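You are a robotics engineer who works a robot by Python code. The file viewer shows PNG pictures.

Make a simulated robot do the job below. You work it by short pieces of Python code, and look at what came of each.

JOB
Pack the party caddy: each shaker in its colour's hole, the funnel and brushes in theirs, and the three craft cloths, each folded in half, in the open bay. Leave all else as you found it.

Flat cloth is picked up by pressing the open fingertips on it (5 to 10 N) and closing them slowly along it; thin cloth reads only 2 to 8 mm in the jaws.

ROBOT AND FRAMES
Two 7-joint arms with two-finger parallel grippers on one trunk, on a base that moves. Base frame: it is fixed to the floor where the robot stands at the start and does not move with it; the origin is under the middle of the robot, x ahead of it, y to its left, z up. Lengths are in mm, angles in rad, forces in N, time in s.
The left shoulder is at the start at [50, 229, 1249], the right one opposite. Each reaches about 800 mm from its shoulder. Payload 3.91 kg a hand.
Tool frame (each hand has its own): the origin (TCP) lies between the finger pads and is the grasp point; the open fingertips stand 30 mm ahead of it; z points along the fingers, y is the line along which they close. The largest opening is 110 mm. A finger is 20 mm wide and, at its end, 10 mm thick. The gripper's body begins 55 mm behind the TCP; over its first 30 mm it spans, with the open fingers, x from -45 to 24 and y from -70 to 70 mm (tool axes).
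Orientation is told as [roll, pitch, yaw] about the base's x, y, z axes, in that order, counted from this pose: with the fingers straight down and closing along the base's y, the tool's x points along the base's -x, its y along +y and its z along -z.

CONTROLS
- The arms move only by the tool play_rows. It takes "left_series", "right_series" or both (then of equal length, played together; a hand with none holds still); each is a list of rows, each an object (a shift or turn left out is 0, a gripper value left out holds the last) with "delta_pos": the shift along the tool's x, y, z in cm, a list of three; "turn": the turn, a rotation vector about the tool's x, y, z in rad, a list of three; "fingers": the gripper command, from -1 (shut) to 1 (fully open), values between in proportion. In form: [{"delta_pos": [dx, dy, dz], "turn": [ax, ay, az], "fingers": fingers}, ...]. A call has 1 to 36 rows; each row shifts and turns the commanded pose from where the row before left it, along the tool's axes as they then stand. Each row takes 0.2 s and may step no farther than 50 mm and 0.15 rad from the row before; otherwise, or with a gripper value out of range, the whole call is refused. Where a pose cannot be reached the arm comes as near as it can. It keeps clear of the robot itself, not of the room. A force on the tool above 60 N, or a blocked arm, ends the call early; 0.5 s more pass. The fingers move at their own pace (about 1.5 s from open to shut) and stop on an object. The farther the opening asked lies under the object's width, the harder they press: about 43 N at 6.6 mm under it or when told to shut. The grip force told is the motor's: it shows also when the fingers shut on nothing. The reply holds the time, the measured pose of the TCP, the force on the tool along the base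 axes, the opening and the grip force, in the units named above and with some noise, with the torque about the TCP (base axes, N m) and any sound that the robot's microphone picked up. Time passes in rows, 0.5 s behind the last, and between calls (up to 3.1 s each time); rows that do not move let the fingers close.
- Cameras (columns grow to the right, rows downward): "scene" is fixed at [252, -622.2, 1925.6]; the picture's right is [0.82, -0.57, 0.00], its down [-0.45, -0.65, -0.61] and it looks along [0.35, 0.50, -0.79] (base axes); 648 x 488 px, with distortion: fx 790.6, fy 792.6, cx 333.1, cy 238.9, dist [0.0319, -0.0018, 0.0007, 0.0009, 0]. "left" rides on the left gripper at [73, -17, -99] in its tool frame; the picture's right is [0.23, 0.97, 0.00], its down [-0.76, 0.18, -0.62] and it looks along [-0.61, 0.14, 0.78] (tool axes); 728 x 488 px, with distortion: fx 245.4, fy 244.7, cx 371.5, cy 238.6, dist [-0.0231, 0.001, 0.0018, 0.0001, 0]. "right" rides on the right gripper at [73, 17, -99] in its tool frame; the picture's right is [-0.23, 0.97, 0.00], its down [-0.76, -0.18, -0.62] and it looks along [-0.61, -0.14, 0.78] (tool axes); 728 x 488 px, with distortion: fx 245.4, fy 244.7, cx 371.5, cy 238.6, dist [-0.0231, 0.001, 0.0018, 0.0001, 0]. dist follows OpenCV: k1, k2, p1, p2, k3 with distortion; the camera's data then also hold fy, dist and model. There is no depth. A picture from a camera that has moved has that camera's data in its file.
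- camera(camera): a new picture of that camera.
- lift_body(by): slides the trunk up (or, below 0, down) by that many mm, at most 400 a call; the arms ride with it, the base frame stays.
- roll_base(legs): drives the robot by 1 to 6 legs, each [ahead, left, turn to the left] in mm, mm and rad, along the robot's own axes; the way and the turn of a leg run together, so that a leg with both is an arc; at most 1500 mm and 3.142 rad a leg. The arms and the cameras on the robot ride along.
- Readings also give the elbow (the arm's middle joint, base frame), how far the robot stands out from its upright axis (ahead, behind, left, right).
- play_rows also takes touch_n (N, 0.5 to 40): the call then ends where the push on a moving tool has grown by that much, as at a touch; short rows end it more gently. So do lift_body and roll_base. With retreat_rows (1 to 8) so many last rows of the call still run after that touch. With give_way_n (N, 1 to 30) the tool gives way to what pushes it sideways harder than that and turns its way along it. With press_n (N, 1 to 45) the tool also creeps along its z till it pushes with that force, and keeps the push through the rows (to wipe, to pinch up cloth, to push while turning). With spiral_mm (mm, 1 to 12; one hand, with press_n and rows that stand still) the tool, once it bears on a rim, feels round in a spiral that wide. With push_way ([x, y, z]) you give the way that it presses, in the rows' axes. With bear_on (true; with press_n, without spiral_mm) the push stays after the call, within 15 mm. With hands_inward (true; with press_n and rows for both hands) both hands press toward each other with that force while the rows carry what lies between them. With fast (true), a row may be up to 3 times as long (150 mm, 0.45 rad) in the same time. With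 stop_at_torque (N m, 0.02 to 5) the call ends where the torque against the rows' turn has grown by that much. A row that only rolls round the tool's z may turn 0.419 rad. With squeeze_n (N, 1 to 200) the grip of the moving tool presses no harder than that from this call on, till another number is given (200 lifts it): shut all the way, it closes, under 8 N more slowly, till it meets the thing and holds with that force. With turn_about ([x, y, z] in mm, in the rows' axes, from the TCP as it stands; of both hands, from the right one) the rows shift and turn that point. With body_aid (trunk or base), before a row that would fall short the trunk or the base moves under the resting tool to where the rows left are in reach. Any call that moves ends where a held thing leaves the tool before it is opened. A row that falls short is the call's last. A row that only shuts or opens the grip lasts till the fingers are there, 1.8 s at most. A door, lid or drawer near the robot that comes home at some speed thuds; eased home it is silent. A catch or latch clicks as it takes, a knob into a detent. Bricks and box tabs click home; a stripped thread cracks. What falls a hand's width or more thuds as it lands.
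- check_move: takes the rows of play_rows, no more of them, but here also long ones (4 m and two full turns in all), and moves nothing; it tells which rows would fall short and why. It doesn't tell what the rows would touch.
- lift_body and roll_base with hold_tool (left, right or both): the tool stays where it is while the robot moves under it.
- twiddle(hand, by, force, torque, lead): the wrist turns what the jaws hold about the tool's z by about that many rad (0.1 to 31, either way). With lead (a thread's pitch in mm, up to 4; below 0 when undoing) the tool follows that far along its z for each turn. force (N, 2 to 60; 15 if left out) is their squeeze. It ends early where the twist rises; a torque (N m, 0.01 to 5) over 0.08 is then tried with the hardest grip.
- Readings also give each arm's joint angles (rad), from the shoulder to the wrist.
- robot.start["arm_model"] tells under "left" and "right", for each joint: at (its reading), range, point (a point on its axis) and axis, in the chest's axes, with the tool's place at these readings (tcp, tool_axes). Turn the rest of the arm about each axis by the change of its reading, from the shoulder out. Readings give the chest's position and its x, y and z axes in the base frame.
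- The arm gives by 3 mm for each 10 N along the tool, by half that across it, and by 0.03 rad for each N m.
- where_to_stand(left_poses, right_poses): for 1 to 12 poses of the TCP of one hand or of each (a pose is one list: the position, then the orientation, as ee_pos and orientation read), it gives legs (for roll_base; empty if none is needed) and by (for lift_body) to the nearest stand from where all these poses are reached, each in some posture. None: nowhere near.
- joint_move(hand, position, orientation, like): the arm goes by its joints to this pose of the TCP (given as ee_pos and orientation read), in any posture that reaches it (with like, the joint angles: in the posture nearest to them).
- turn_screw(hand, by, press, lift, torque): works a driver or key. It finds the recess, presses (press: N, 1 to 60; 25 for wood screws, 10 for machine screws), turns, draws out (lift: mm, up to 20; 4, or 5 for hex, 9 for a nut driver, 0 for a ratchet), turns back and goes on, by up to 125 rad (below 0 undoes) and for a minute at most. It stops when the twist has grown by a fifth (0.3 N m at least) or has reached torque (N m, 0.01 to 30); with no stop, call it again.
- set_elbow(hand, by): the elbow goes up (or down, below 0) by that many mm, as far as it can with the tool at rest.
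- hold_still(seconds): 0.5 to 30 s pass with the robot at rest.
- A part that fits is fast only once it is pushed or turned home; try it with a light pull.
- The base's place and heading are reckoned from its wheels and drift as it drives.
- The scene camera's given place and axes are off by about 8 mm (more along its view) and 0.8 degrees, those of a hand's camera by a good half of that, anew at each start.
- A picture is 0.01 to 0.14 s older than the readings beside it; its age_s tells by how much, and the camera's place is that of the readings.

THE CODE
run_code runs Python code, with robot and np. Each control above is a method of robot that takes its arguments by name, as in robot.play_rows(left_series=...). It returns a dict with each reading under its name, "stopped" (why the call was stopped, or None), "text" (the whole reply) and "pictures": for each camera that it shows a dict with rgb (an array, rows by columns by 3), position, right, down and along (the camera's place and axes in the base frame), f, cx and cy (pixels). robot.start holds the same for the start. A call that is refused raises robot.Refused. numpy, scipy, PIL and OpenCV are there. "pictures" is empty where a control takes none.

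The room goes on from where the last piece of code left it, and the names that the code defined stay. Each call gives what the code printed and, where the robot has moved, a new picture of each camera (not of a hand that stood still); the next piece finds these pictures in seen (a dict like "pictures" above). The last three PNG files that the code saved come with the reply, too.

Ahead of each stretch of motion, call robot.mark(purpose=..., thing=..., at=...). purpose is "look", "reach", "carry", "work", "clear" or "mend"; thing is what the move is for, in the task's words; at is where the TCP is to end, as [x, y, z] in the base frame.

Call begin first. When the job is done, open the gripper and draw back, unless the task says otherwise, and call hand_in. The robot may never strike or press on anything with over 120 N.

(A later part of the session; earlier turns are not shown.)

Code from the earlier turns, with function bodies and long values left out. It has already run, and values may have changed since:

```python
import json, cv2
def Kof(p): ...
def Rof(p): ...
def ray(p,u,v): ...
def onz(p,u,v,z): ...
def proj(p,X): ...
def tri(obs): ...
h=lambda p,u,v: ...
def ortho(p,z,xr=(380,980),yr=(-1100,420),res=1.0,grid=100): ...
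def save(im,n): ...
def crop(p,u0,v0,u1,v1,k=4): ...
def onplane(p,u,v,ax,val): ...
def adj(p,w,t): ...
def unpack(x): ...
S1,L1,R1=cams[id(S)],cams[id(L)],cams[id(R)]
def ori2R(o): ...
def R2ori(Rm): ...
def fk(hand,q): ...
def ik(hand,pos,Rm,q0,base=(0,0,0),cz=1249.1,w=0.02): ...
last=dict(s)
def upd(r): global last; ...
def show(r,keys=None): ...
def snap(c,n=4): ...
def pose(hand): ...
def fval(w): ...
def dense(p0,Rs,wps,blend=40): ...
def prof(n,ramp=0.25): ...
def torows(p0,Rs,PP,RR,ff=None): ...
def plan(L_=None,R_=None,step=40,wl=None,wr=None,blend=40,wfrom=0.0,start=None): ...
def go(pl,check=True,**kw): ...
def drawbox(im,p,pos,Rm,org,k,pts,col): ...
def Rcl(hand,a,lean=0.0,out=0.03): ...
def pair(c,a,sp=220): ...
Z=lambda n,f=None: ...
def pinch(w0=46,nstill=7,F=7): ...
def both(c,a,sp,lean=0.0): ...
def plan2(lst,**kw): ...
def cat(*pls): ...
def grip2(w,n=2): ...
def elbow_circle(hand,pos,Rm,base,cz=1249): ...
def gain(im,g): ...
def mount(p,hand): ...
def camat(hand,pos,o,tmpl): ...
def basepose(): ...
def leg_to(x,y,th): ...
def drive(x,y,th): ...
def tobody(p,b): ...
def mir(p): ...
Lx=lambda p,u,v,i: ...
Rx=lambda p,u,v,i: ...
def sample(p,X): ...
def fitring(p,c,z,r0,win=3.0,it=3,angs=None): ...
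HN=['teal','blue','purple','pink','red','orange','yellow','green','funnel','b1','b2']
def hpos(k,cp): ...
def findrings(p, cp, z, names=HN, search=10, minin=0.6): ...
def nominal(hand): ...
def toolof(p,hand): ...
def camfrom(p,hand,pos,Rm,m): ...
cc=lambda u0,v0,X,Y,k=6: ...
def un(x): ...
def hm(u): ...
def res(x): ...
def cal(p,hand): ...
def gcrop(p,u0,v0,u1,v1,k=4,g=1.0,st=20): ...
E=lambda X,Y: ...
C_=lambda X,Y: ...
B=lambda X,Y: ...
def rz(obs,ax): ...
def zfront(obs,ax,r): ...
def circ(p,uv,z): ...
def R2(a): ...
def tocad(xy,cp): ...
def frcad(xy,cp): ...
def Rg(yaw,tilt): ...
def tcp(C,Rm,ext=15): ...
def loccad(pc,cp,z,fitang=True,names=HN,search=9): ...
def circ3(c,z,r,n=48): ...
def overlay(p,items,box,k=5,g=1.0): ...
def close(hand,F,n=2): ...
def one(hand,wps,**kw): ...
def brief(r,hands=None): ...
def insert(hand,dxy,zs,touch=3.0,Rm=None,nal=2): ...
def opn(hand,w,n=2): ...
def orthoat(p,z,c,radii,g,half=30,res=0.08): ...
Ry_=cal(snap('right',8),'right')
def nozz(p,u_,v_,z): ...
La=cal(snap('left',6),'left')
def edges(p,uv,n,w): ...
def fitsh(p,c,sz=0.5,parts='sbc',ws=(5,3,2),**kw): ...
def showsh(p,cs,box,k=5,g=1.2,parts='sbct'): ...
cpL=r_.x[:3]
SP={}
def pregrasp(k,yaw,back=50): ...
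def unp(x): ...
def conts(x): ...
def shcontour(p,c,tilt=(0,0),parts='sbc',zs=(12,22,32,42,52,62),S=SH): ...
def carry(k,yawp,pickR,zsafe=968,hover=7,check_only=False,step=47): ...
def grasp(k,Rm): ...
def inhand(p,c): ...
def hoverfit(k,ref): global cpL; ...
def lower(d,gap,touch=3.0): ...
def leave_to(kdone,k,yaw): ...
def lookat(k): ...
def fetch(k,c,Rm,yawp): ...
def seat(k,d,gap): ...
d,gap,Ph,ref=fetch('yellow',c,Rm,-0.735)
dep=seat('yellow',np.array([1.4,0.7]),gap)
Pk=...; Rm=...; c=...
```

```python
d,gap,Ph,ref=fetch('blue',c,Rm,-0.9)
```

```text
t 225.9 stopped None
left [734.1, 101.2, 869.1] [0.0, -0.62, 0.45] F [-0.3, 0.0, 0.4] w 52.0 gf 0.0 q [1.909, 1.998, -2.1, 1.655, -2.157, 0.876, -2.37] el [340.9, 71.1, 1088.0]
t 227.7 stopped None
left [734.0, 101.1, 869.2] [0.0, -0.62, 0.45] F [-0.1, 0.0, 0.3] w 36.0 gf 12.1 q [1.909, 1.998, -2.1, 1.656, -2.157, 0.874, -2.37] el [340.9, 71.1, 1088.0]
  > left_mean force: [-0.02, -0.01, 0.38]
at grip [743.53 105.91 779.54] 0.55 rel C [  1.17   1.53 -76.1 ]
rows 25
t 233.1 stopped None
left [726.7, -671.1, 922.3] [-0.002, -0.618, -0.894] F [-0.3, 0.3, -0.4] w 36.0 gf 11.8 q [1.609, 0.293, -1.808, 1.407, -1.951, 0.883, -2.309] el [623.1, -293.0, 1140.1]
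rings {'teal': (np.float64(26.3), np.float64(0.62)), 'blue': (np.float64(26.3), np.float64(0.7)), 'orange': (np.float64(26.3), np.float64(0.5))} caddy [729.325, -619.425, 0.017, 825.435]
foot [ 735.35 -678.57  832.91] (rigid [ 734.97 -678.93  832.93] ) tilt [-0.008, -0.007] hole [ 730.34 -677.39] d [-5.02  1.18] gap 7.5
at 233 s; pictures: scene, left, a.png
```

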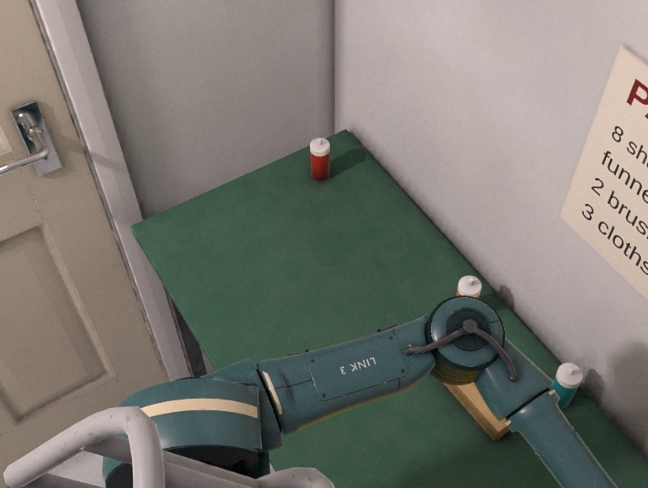

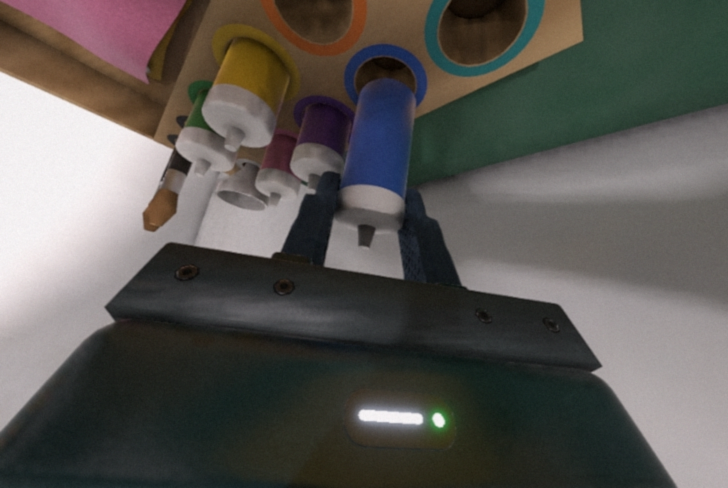

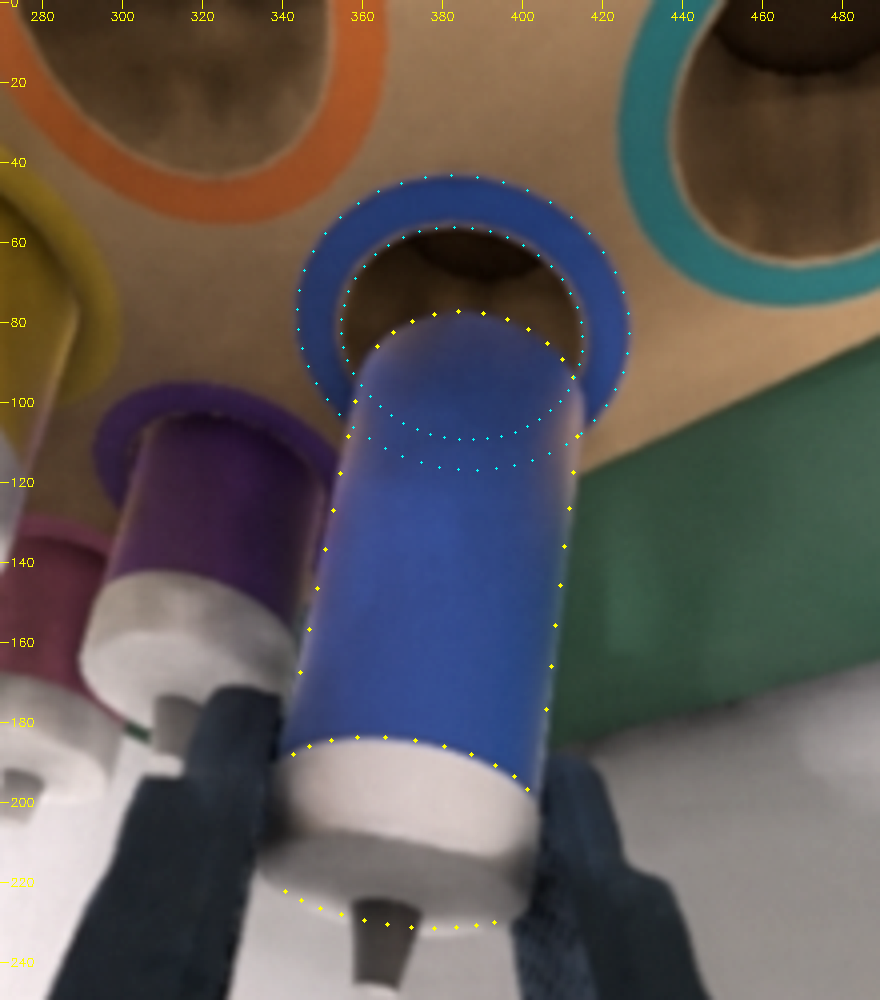

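```python
dep=seat('blue',np.array([-5.1,1.1]),gap)
if dep>33:
    Rm=leave_to('blue','orange',0.1)
    Pk,c,q=lookat('orange')
```

```text
t 237.0 stopped stopped in row 17 (left hand): the force on the tool changed by as much as was asked; the commanded pose now lies on the row's line, as far along as the tool got
left [721.6, -669.4, 877.4] [-0.002, -0.619, -0.892] F [-0.3, 0.0, 0.4] w 36.0 gf 11.3 q [1.532, 0.281, -1.847, 1.393, -2.044, 0.826, -2.25] el [622.0, -296.0, 1117.0]
  > stopped in row 17 (left hand): the force on the tool changed by as much as was asked; the commanded pose now lies on the row's line, as far along as the tool got
went down 44.9
depth 37.4
rows 19
t 241.5 stopped None
left [791.8, -108.1, 908.6] [-0.007, -0.62, 0.1] F [-0.2, 0.1, 0.6] w 52.0 gf 0.2 q [1.716, 1.648, -1.936, 1.895, -2.166, 0.958, -2.155] el [439.9, 50.0, 1126.2]
orange was [ 827.49 -104.71  781.01] now [ 828.23 -105.67  781.07] fit 0.86
at 242 s; pictures: scene, left, a.png
```

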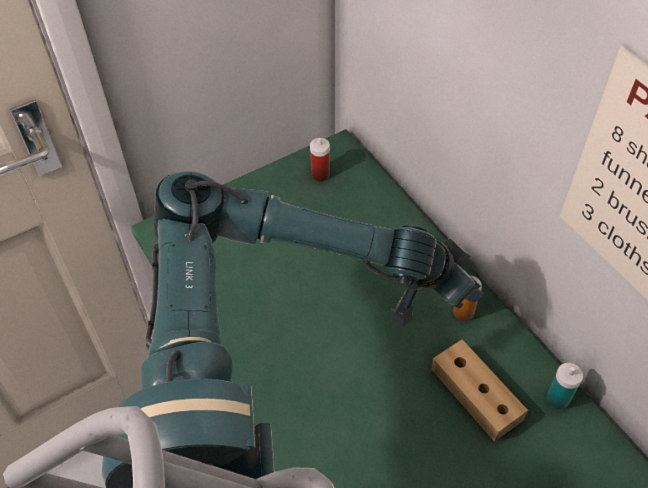

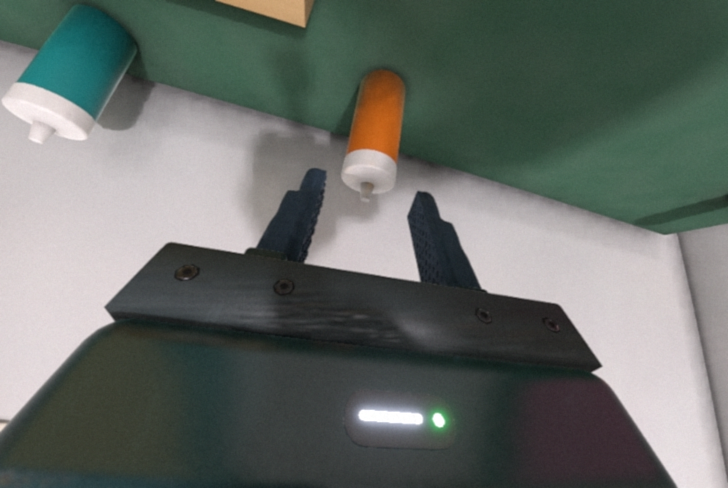

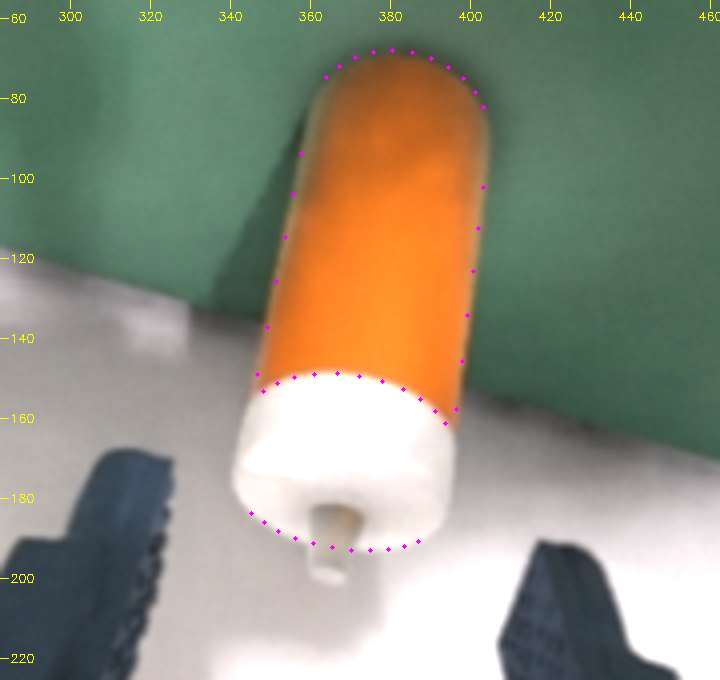

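```python
d,gap,Ph,ref=fetch('orange',c,Rm,-0.735)
```

```text
t 242.7 stopped None
left [820.4, -107.0, 869.7] [0.007, -0.618, 0.092] F [0.3, 0.1, 0.2] w 52.0 gf 0.1 q [1.635, 1.527, -1.986, 1.74, -2.192, 0.826, -2.103] el [473.2, 34.2, 1126.9]
t 244.4 stopped None
left [819.7, -106.8, 869.7] [0.007, -0.62, 0.099] F [-0.2, -0.1, 0.4] w 36.0 gf 12.1 q [1.634, 1.529, -1.986, 1.744, -2.199, 0.831, -2.093] el [473.2, 34.2, 1126.9]
  > left_mean force: [-0.07, -0.04, 0.24]
at grip [ 828.64 -105.81  780.77] 0.83 rel C [ -0.33   0.3  -75.39]
rows 20
t 248.9 stopped None
left [666.3, -672.5, 923.1] [0.002, -0.618, -0.74] F [-0.7, 0.2, -0.9] w 36.0 gf 12.3 q [1.62, 0.248, -1.808, 1.597, -2.126, 1.073, -1.904] el [619.9, -306.9, 1143.9]
rings {'teal': (np.float64(26.2), np.float64(1.0)), 'red': (np.float64(26.3), np.float64(0.76)), 'orange': (np.float64(26.3), np.float64(0.68))} caddy [729.563, -619.295, 0.017, 825.487]
foot [ 673.56 -677.71  832.81] (rigid [ 673.77 -678.1   834.27] ) tilt [-0.011, 0.009] hole [ 674.48 -678.23] d [ 0.92 -0.52] gap 7.3
at 249 s; pictures: scene, left, a.png
```

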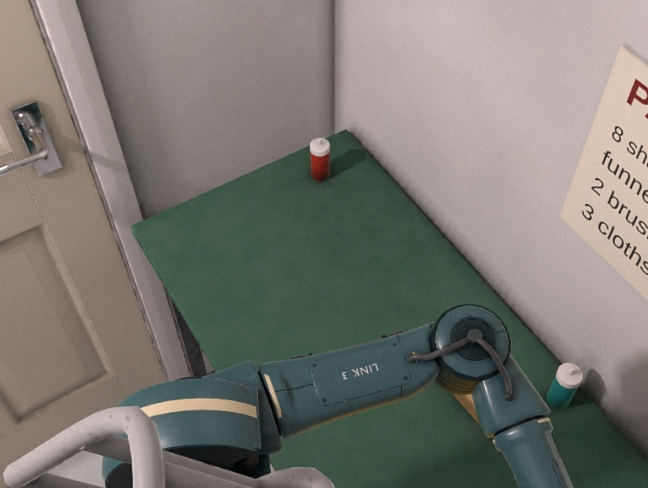

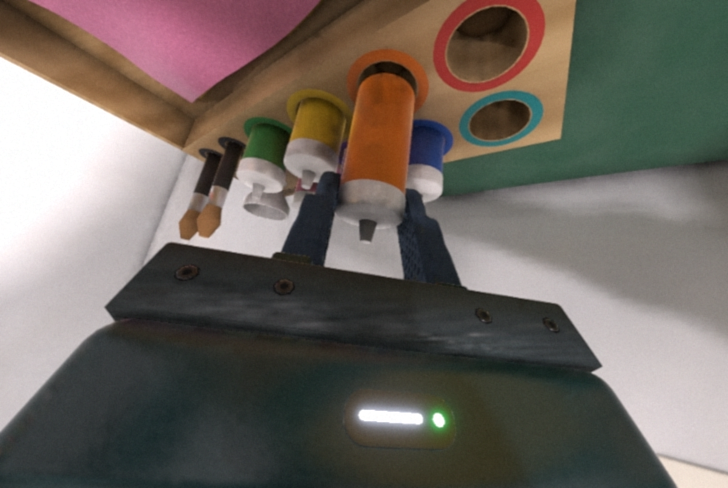

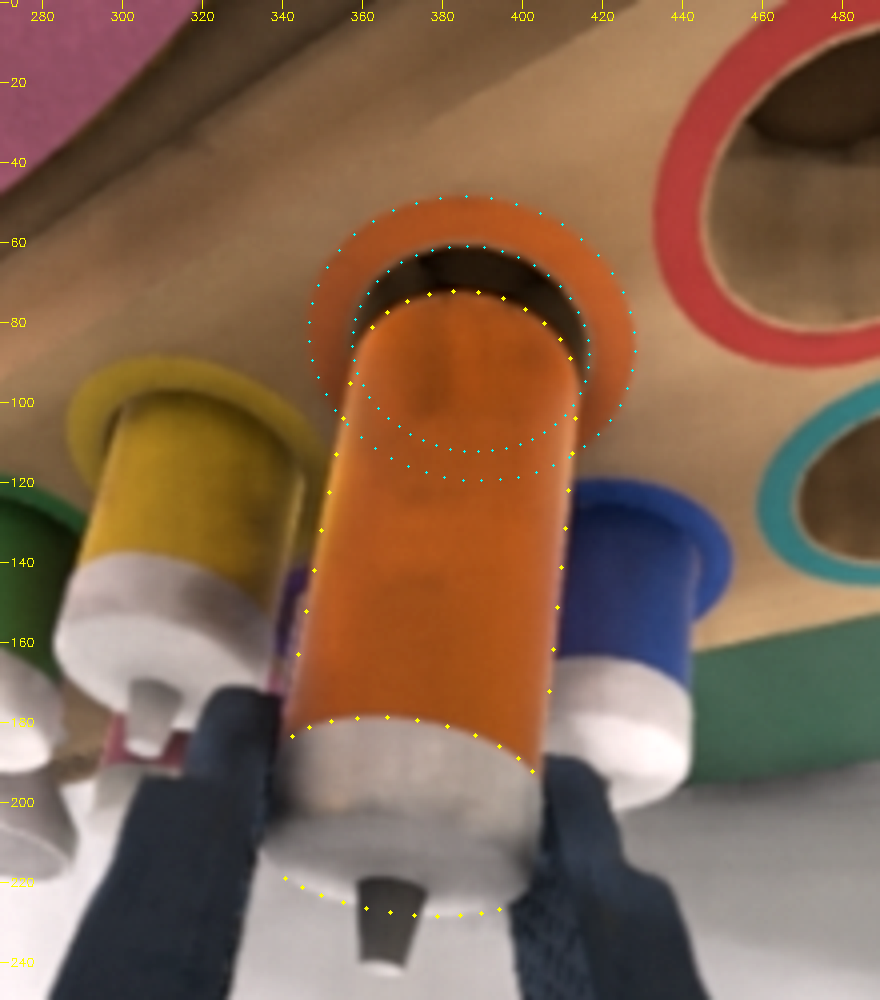

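```python
dep=seat('orange',d,gap)
if dep>33:
    Rm=leave_to('orange','teal',-0.2)
    Pk,c,q=lookat('teal')
```

```text
t 252.5 stopped stopped in row 16 (left hand): the force on the tool changed by as much as was asked; the commanded pose now lies on the row's line, as far along as the tool got
left [667.3, -673.0, 880.4] [0.002, -0.619, -0.74] F [-0.3, 0.2, 0.6] w 36.0 gf 12.0 q [1.543, 0.229, -1.85, 1.555, -2.211, 1.021, -1.868] el [618.2, -312.8, 1119.9]
  > stopped in row 16 (left hand): the force on the tool changed by as much as was asked; the commanded pose now lies on the row's line, as far along as the tool got
went down 42.7
depth 35.4
rows 15
t 256.4 stopped None
left [821.5, -301.6, 908.4] [-0.009, -0.623, -0.195] F [-0.1, 0.2, 0.2] w 52.0 gf 0.1 q [1.681, 1.18, -1.936, 1.829, -2.171, 0.948, -2.019] el [554.9, -35.0, 1142.0]
teal was [ 859.11 -309.46  781.05] now [ 859.85 -310.5   781.07] fit 0.88
at 256 s; pictures: scene, left, a.png
```

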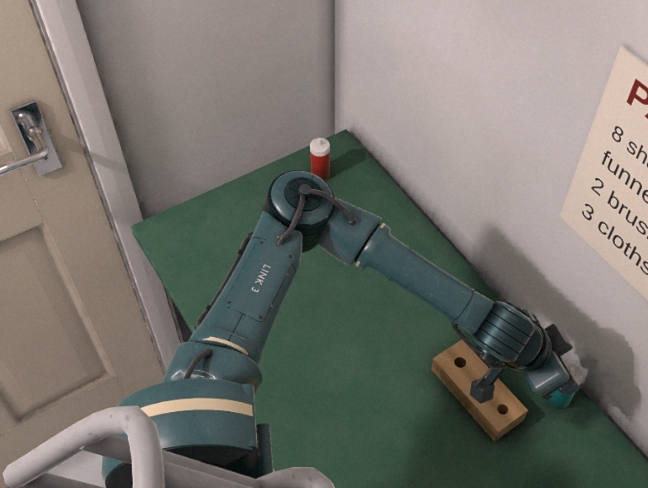

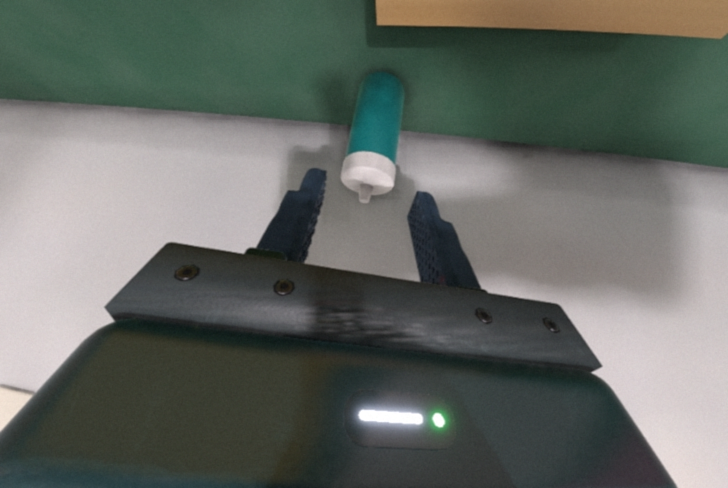

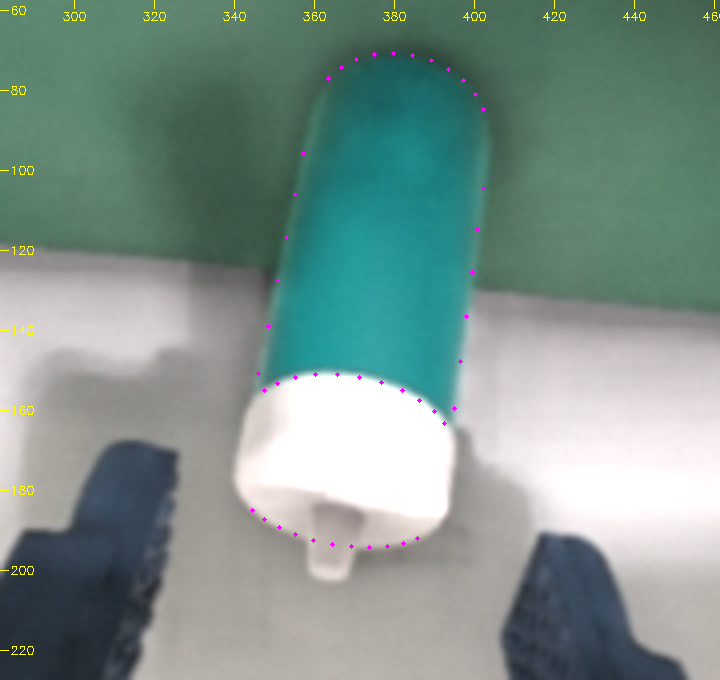

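```python
def fetch(k,c,Rm,yawp,zsafe=968):
    SP[k]=c;r=grasp(k,Rm)
    Pg=cal(snap('left',6),'left');ref=inhand(Pg,SP[k])
    t_=carry(k,yawp,Rm,zsafe=zsafe,check_only=True);assert 'every row' in t_,t_
    r=carry(k,yawp,Rm,zsafe=zsafe,hover=9)
    return hoverfit(k,ref)+(ref,)
d,gap,Ph,ref=fetch('teal',c,Rm,-0.88,zsafe=936)
```

```text
t 257.6 stopped None
left [851.3, -308.4, 869.5] [0.004, -0.618, -0.202] F [-0.4, 0.1, 0.3] w 52.0 gf 0.0 q [1.59, 1.073, -1.946, 1.653, -2.183, 0.848, -2.025] el [574.9, -61.0, 1130.1]
t 259.4 stopped None
left [851.3, -308.7, 869.3] [0.004, -0.618, -0.202] F [-0.2, -0.2, 0.3] w 36.0 gf 12.2 q [1.588, 1.072, -1.946, 1.653, -2.183, 0.848, -2.025] el [574.9, -61.0, 1130.1]
  > left_mean force: [-0.26, 0.02, 0.23]
at grip [ 860.04 -310.35  781.07] 0.85 rel C [ -0.68   0.3  -74.88]
rows 12
t 262.4 stopped None
left [724.0, -612.4, 921.7] [-0.002, -0.62, -0.874] F [-0.5, 0.0, -0.6] w 36.0 gf 11.8 q [1.637, 0.475, -1.843, 1.623, -2.012, 0.88, -2.234] el [627.9, -236.9, 1148.0]
rings {'teal': (np.float64(26.2), np.float64(0.7)), 'red': (np.float64(26.2), np.float64(0.52))} caddy [729.585, -619.817, 0.017, 824.857]
foot [ 730.89 -619.5   833.26] (rigid [ 730.45 -619.23  833.55] ) tilt [-0.004, 0.012] hole [ 729.58 -619.82] d [-1.31 -0.31] gap 8.4
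at 262 s; pictures: scene, left, a.png
```

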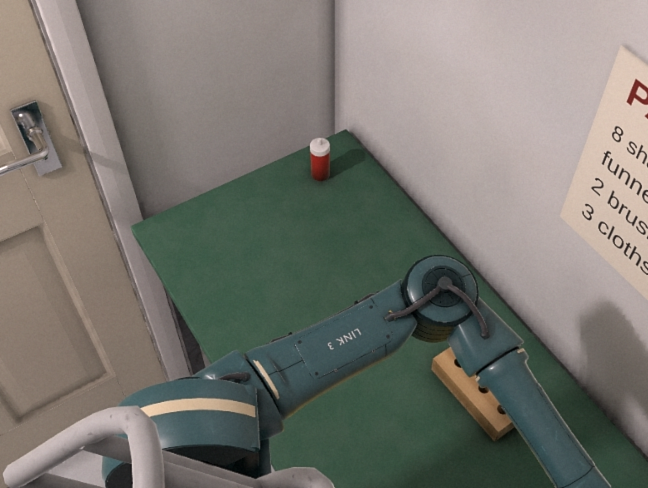

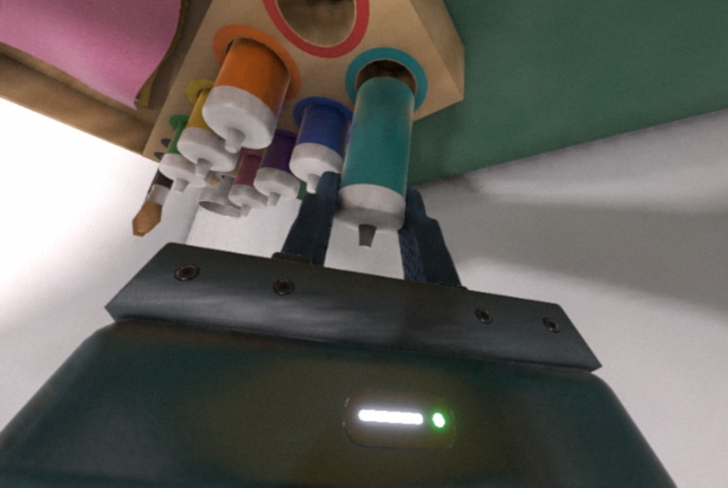

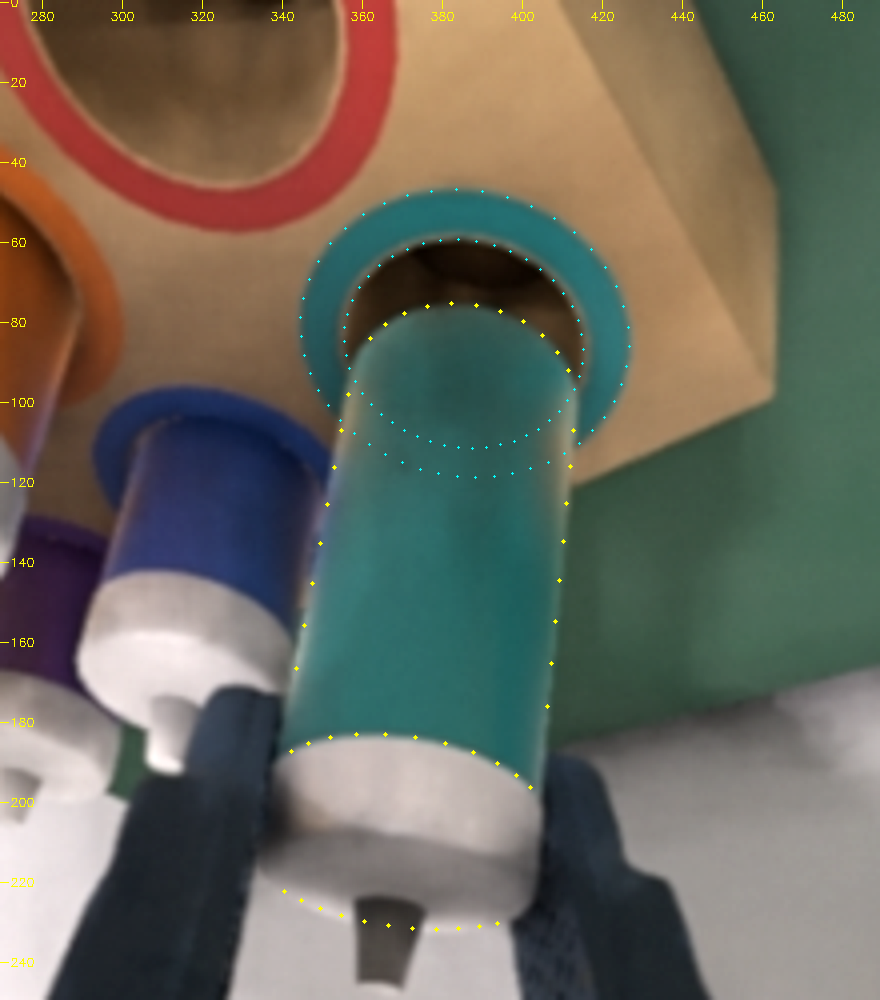

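```python
dep=seat('teal',d,gap)
if dep>33:
    Rm=leave_to('teal','red',0.8)
    Pk,c,q=lookat('red')
```

```text
t 266.1 stopped stopped in row 16 (left hand): the force on the tool changed by as much as was asked; the commanded pose now lies on the row's line, as far along as the tool got
left [723.4, -613.3, 877.3] [-0.002, -0.622, -0.875] F [-0.2, 0.1, 0.6] w 36.0 gf 11.9 q [1.553, 0.454, -1.873, 1.585, -2.112, 0.826, -2.189] el [628.0, -242.9, 1124.1]
  > stopped in row 16 (left hand): the force on the tool changed by as much as was asked; the commanded pose now lies on the row's line, as far along as the tool got
went down 44.4
depth 36.0
rows 27
t 272.2 stopped None
left [754.1, 265.1, 910.9] [-0.002, -0.623, 0.794] F [0.1, -0.1, 0.3] w 52.0 gf 0.1 q [1.831, 1.768, -2.005, 0.977, -1.843, 0.843, -2.56] el [407.1, 61.9, 1117.0]
red was [778.5 292.  781. ] now [777.19 290.16 780.55] fit 0.78
at 272 s; pictures: scene, left, a.png
```

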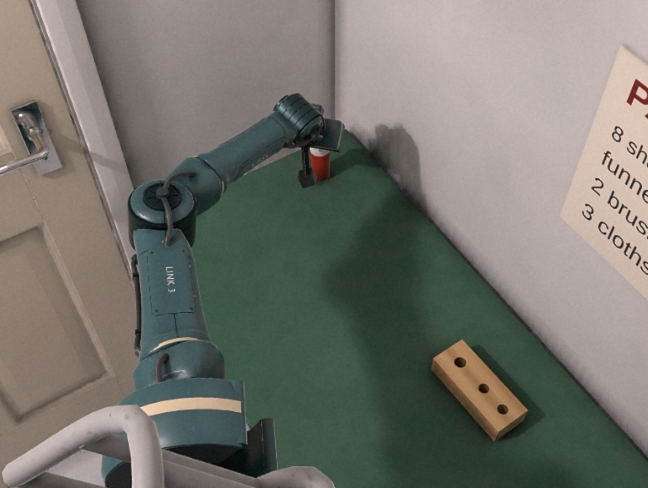

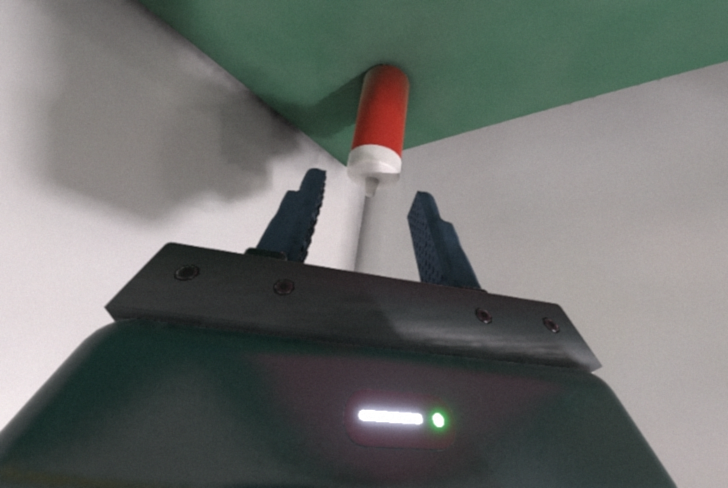

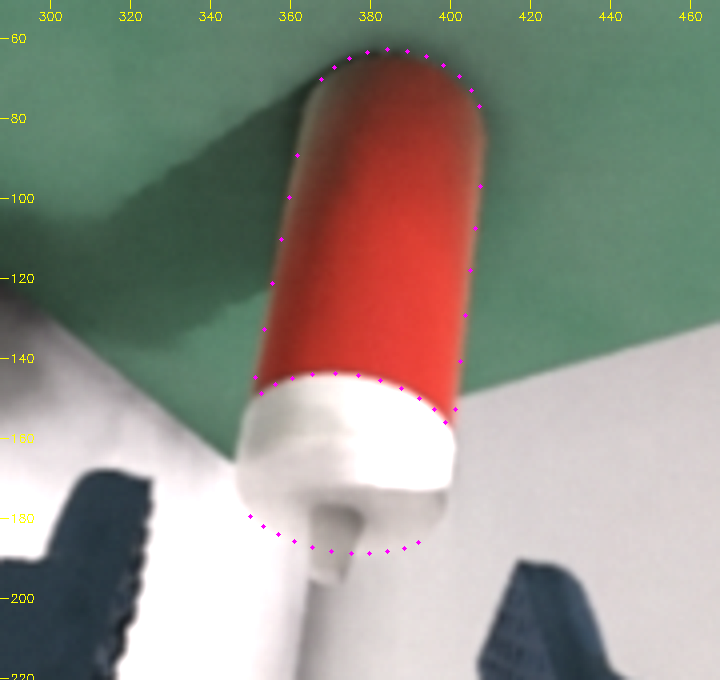

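```python
d,gap,Ph,ref=fetch('red',c,Rm,-0.735,zsafe=945)
```

```text
t 273.5 stopped None
left [770.7, 284.3, 868.9] [-0.002, -0.623, 0.805] F [0.0, -0.1, 0.3] w 52.0 gf 0.0 q [1.705, 1.55, -2.346, 0.668, -1.281, 0.597, -2.745] el [464.0, 39.0, 1124.9]
t 275.0 stopped None
left [770.8, 284.3, 869.1] [-0.002, -0.623, 0.805] F [0.1, 0.0, 0.4] w 36.0 gf 11.9 q [1.705, 1.55, -2.346, 0.67, -1.283, 0.597, -2.745] el [464.0, 39.0, 1124.9]
  > left_mean force: [-0.02, -0.12, 0.31]
at grip [777.54 290.26 779.76] 0.81 rel C [  0.07   0.16 -76.06]
rows 28
t 281.0 stopped None
left [668.6, -615.5, 922.4] [0.0, -0.613, -0.731] F [-0.1, 0.2, -0.5] w 36.0 gf 11.8 q [1.595, 0.433, -1.773, 1.792, -2.178, 1.117, -1.901] el [627.9, -249.9, 1135.0]
rings {'red': (np.float64(26.3), np.float64(0.7))} caddy [730.014, -619.695, 0.017, 824.75]
foot [ 675.89 -620.91  833.05] (rigid [ 675.82 -620.82  832.83] ) tilt [0.004, -0.005] hole [ 673.92 -620.66] d [-1.97  0.26] gap 8.3
at 281 s; pictures: scene, left, a.png
```

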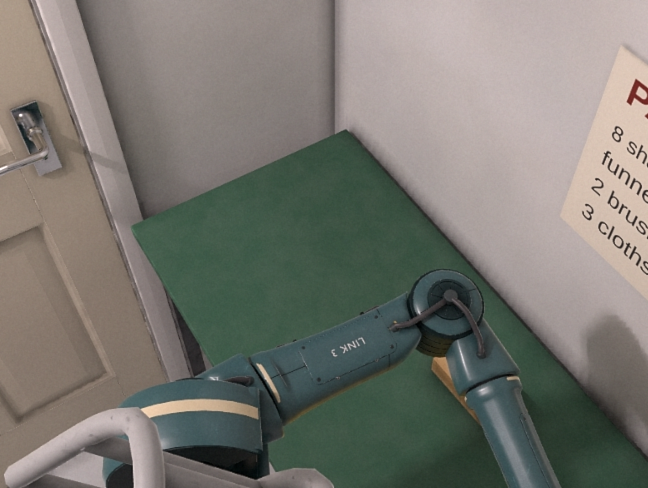

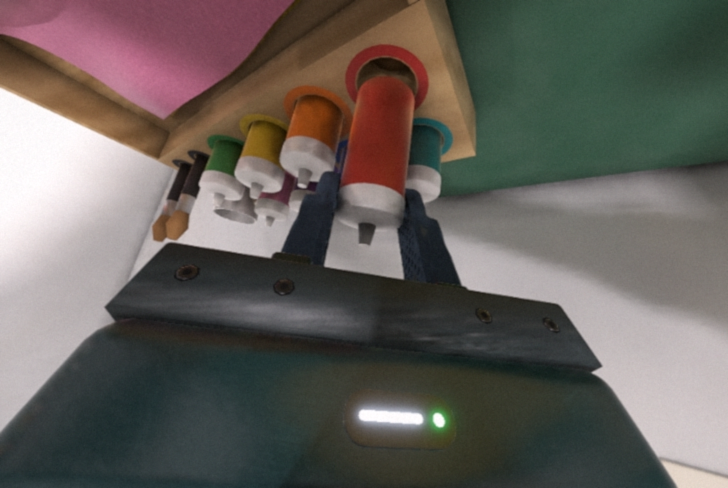

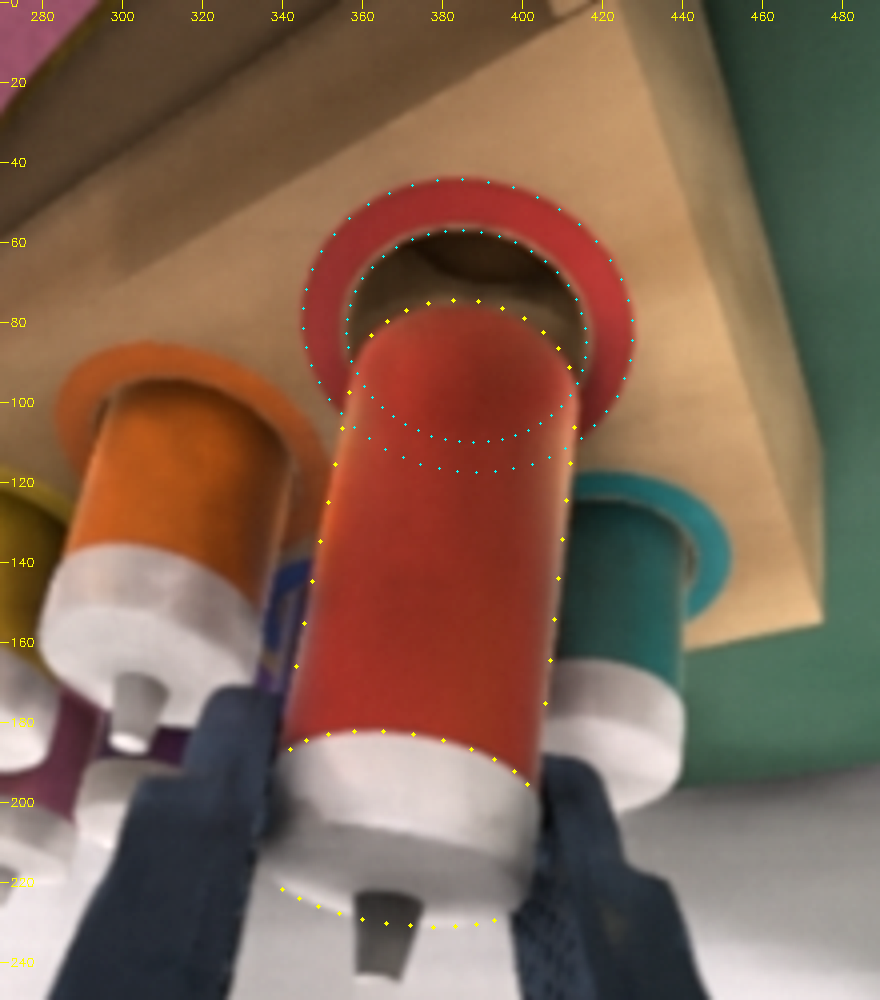

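```python
dep=seat('red',d,gap)
if dep>33:
    p0,Rs_=pose('left')
    robot.mark(purpose='clear',thing='red shaker',at=[550,-575,1050])
    upd(robot.play_rows(**opn('left',45)))
    r=go(one('left',[(p0-70*Rs_[:,2],Rs_),([550,-575,1050],Rg(-0.95,0.25))],step=36,blend=28,w=110,wfrom=0.45))
    Lz=cal(snap('left',8),'left')
    save(gain(np.rot90(crop(Lz,200,40,520,290,4),2),1.3),'a.png')
```

```text
t 284.7 stopped stopped in row 16 (left hand): the force on the tool changed by as much as was asked; the commanded pose now lies on the row's line, as far along as the tool got
left [666.9, -615.8, 879.2] [-0.002, -0.614, -0.73] F [-0.5, -0.2, -0.1] w 36.0 gf 12.7 q [1.517, 0.415, -1.815, 1.761, -2.281, 1.07, -1.857] el [626.9, -255.2, 1111.1]
  > stopped in row 16 (left hand): the force on the tool changed by as much as was asked; the commanded pose now lies on the row's line, as far along as the tool got
went down 43.2
depth 34.9
t 287.7 stopped None
left [549.8, -573.2, 1049.6] [-0.002, -0.258, -0.951] F [-0.1, -0.2, 0.3] w 110.0 gf 0.1 q [1.85, 0.422, -1.531, 1.95, -1.494, 1.478, -2.129] el [617.1, -249.1, 1213.0]
at 288 s; pictures: scene, left, a.png
```

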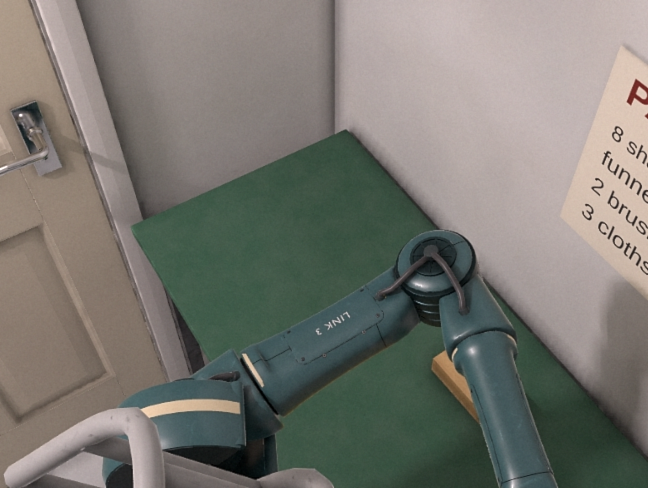

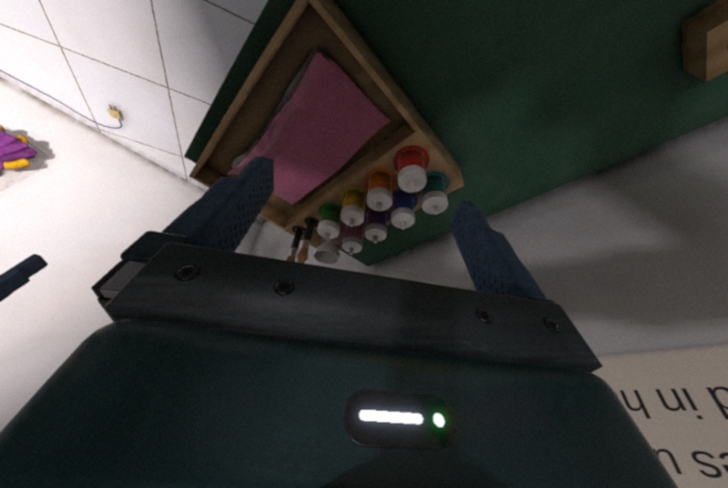

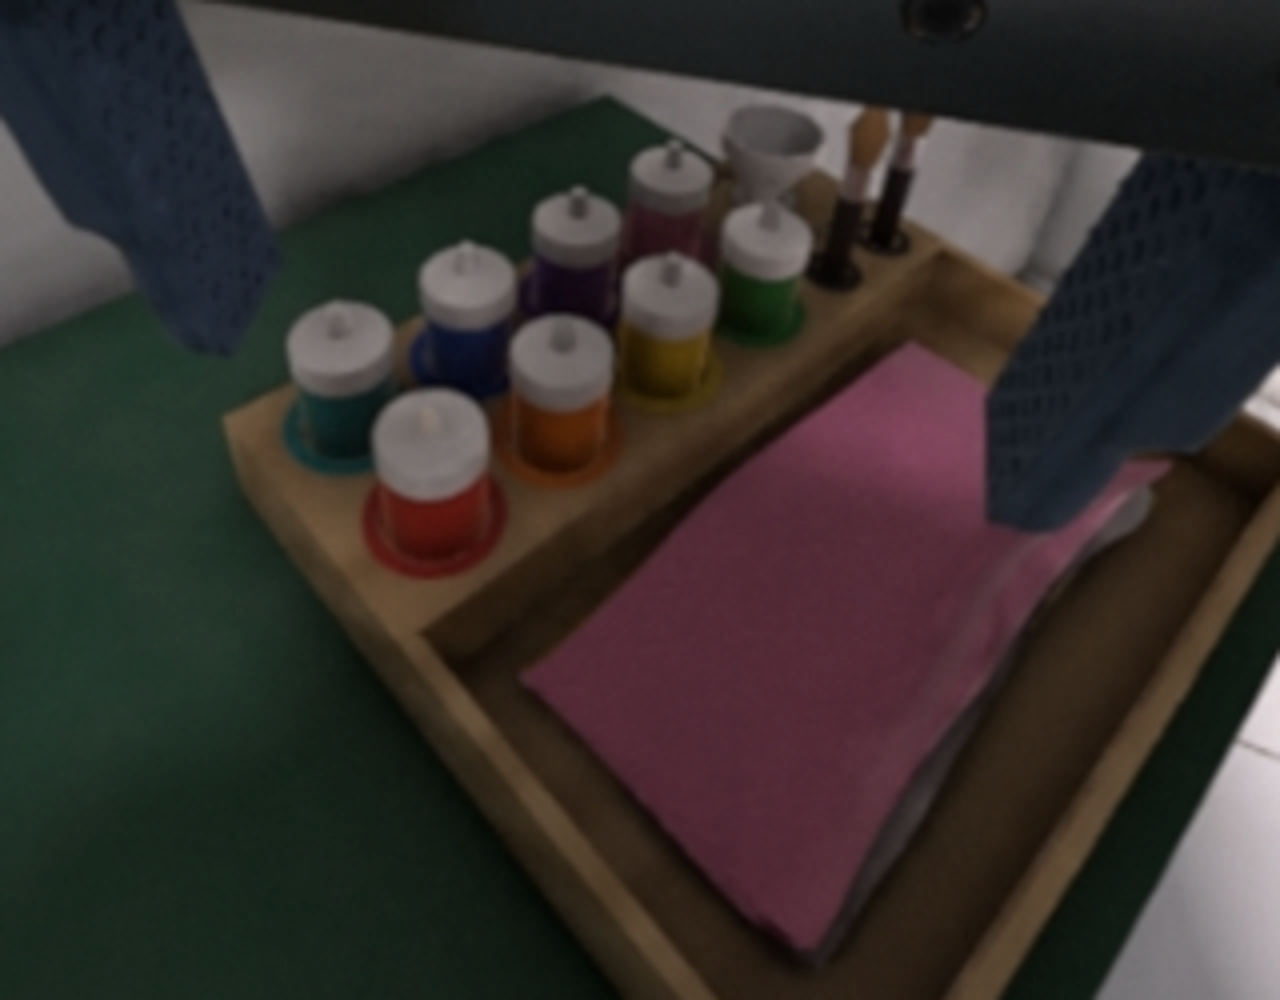

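```python
box=(290,120,470,280);im=gcrop(Lz,*box,7,1.9)
for k in HN[:8]:
    for zz,rr,col in((788.5+82.4,18,(255,0,255)),):
        for q in (proj(Lz,circ3(hpos(k,cpL),zz,rr,36))-box[:2]+.5)*7: cv2.circle(im,(int(q[0]),int(q[1])),1,col,-1)
save(np.ascontiguousarray(np.rot90(im,2)),'a.png')
def wall(p,xw=905,yr=(-900,-100),zr=(950,1450),res=1.0):
    ys=np.arange(yr[1],yr[0],-res);zs=np.arange(zr[1],zr[0],-res);Zz,Y=np.meshgrid(zs,ys,indexing='ij')
    X=np.stack([np.full(Y.shape,xw),Y,Zz],-1);v,ok=sample(p,X);Xc=(X-p['position'])@Rof(p).T
    ok&=(Xc[...,2]>0)&((Xc[...,0]**2+Xc[...,1]**2)<5*Xc[...,2]**2);return (v*ok[...,None]).astype(np.uint8)
save(np.vstack([np.hstack([wall(dict(S1)),wall(Lz)]),np.hstack([wall(La),wall(Ry_)])]),'b.png')
print(last['left_grip_width'],last['right_grip_width'],last['left_ee_pos'],last['right_ee_pos'])
```

```text
110.0 65.6 [549.8, -573.2, 1049.6] [345.6, -1069.5, 1005.2]
at 288 s; pictures: a.png, b.png
```

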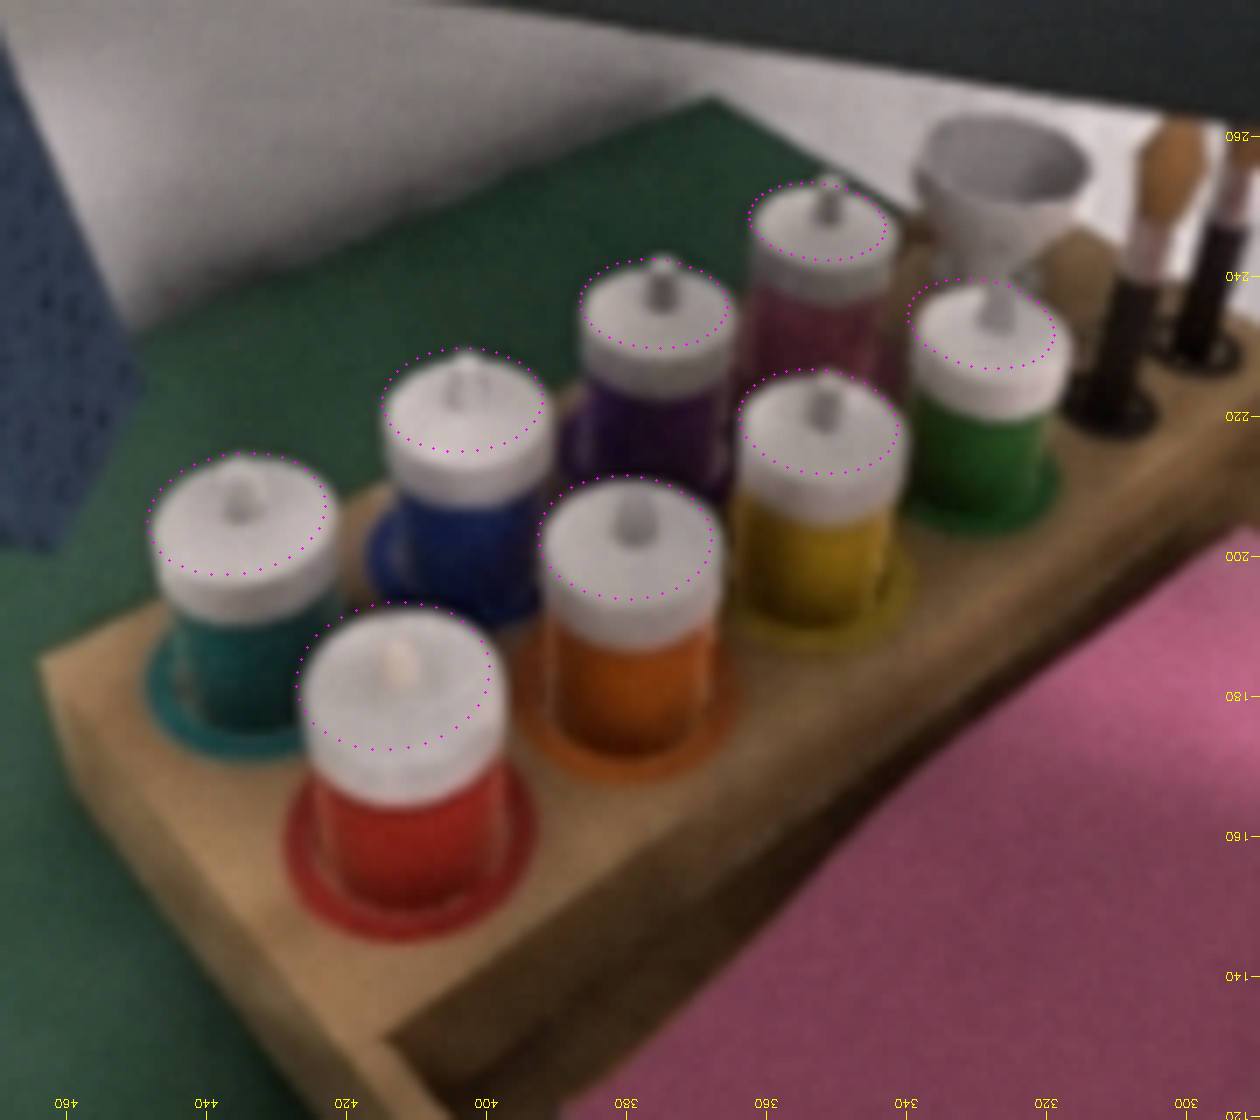

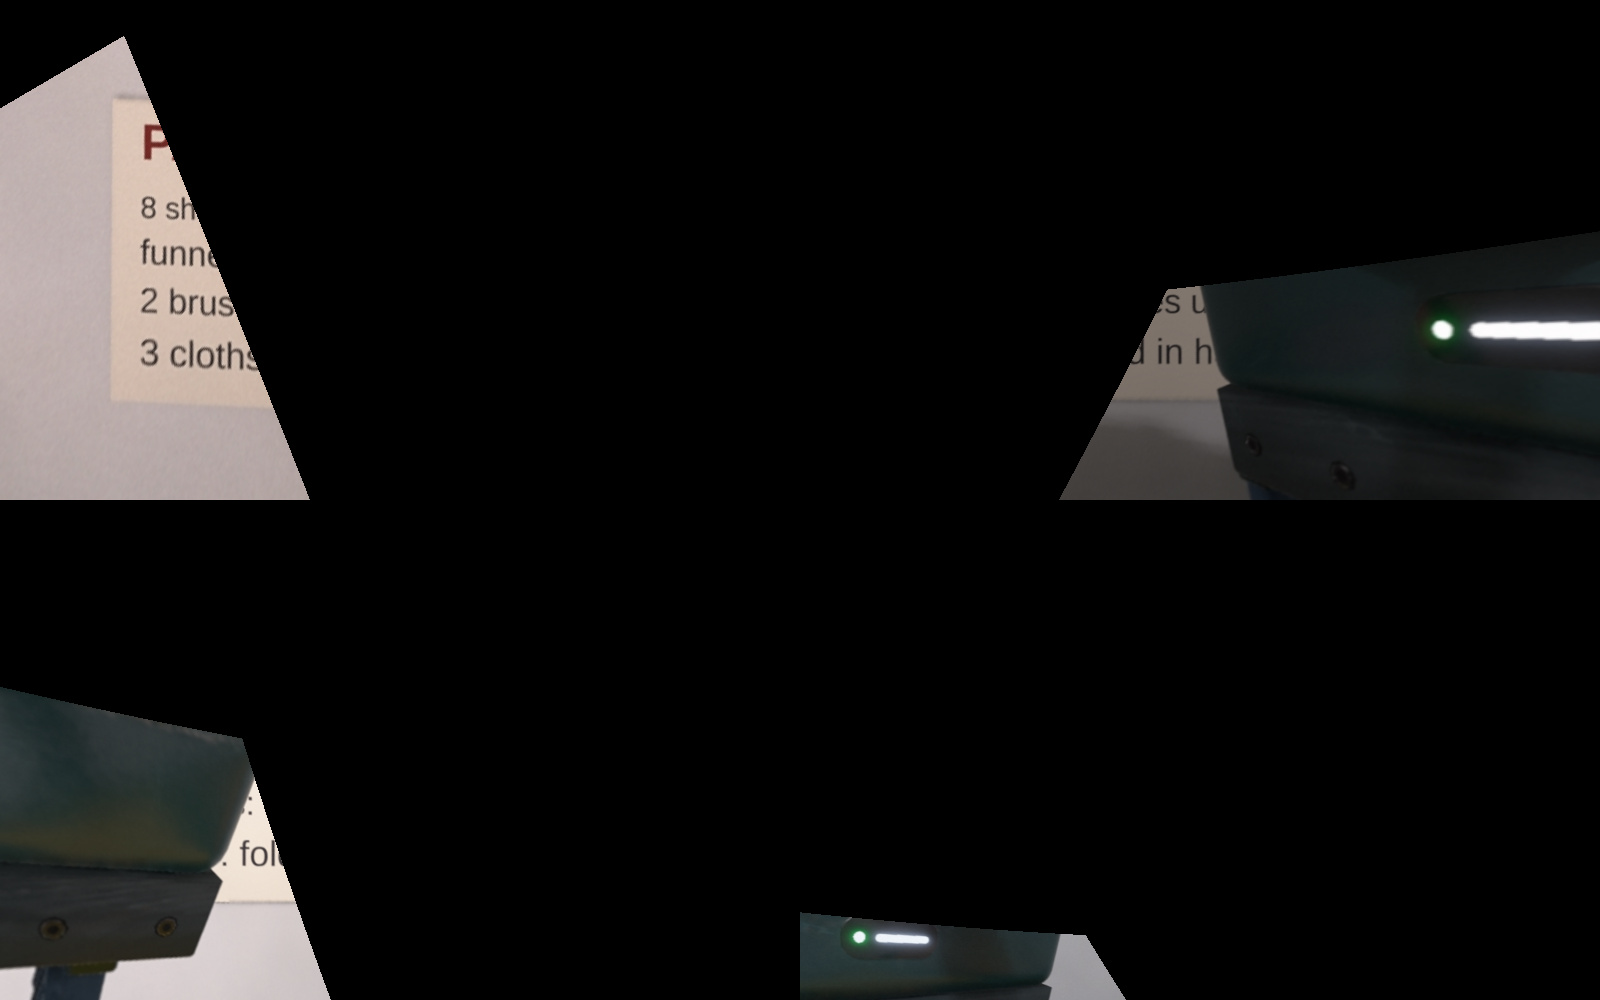

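Request:
hand_in()

```text
Handed in.
```

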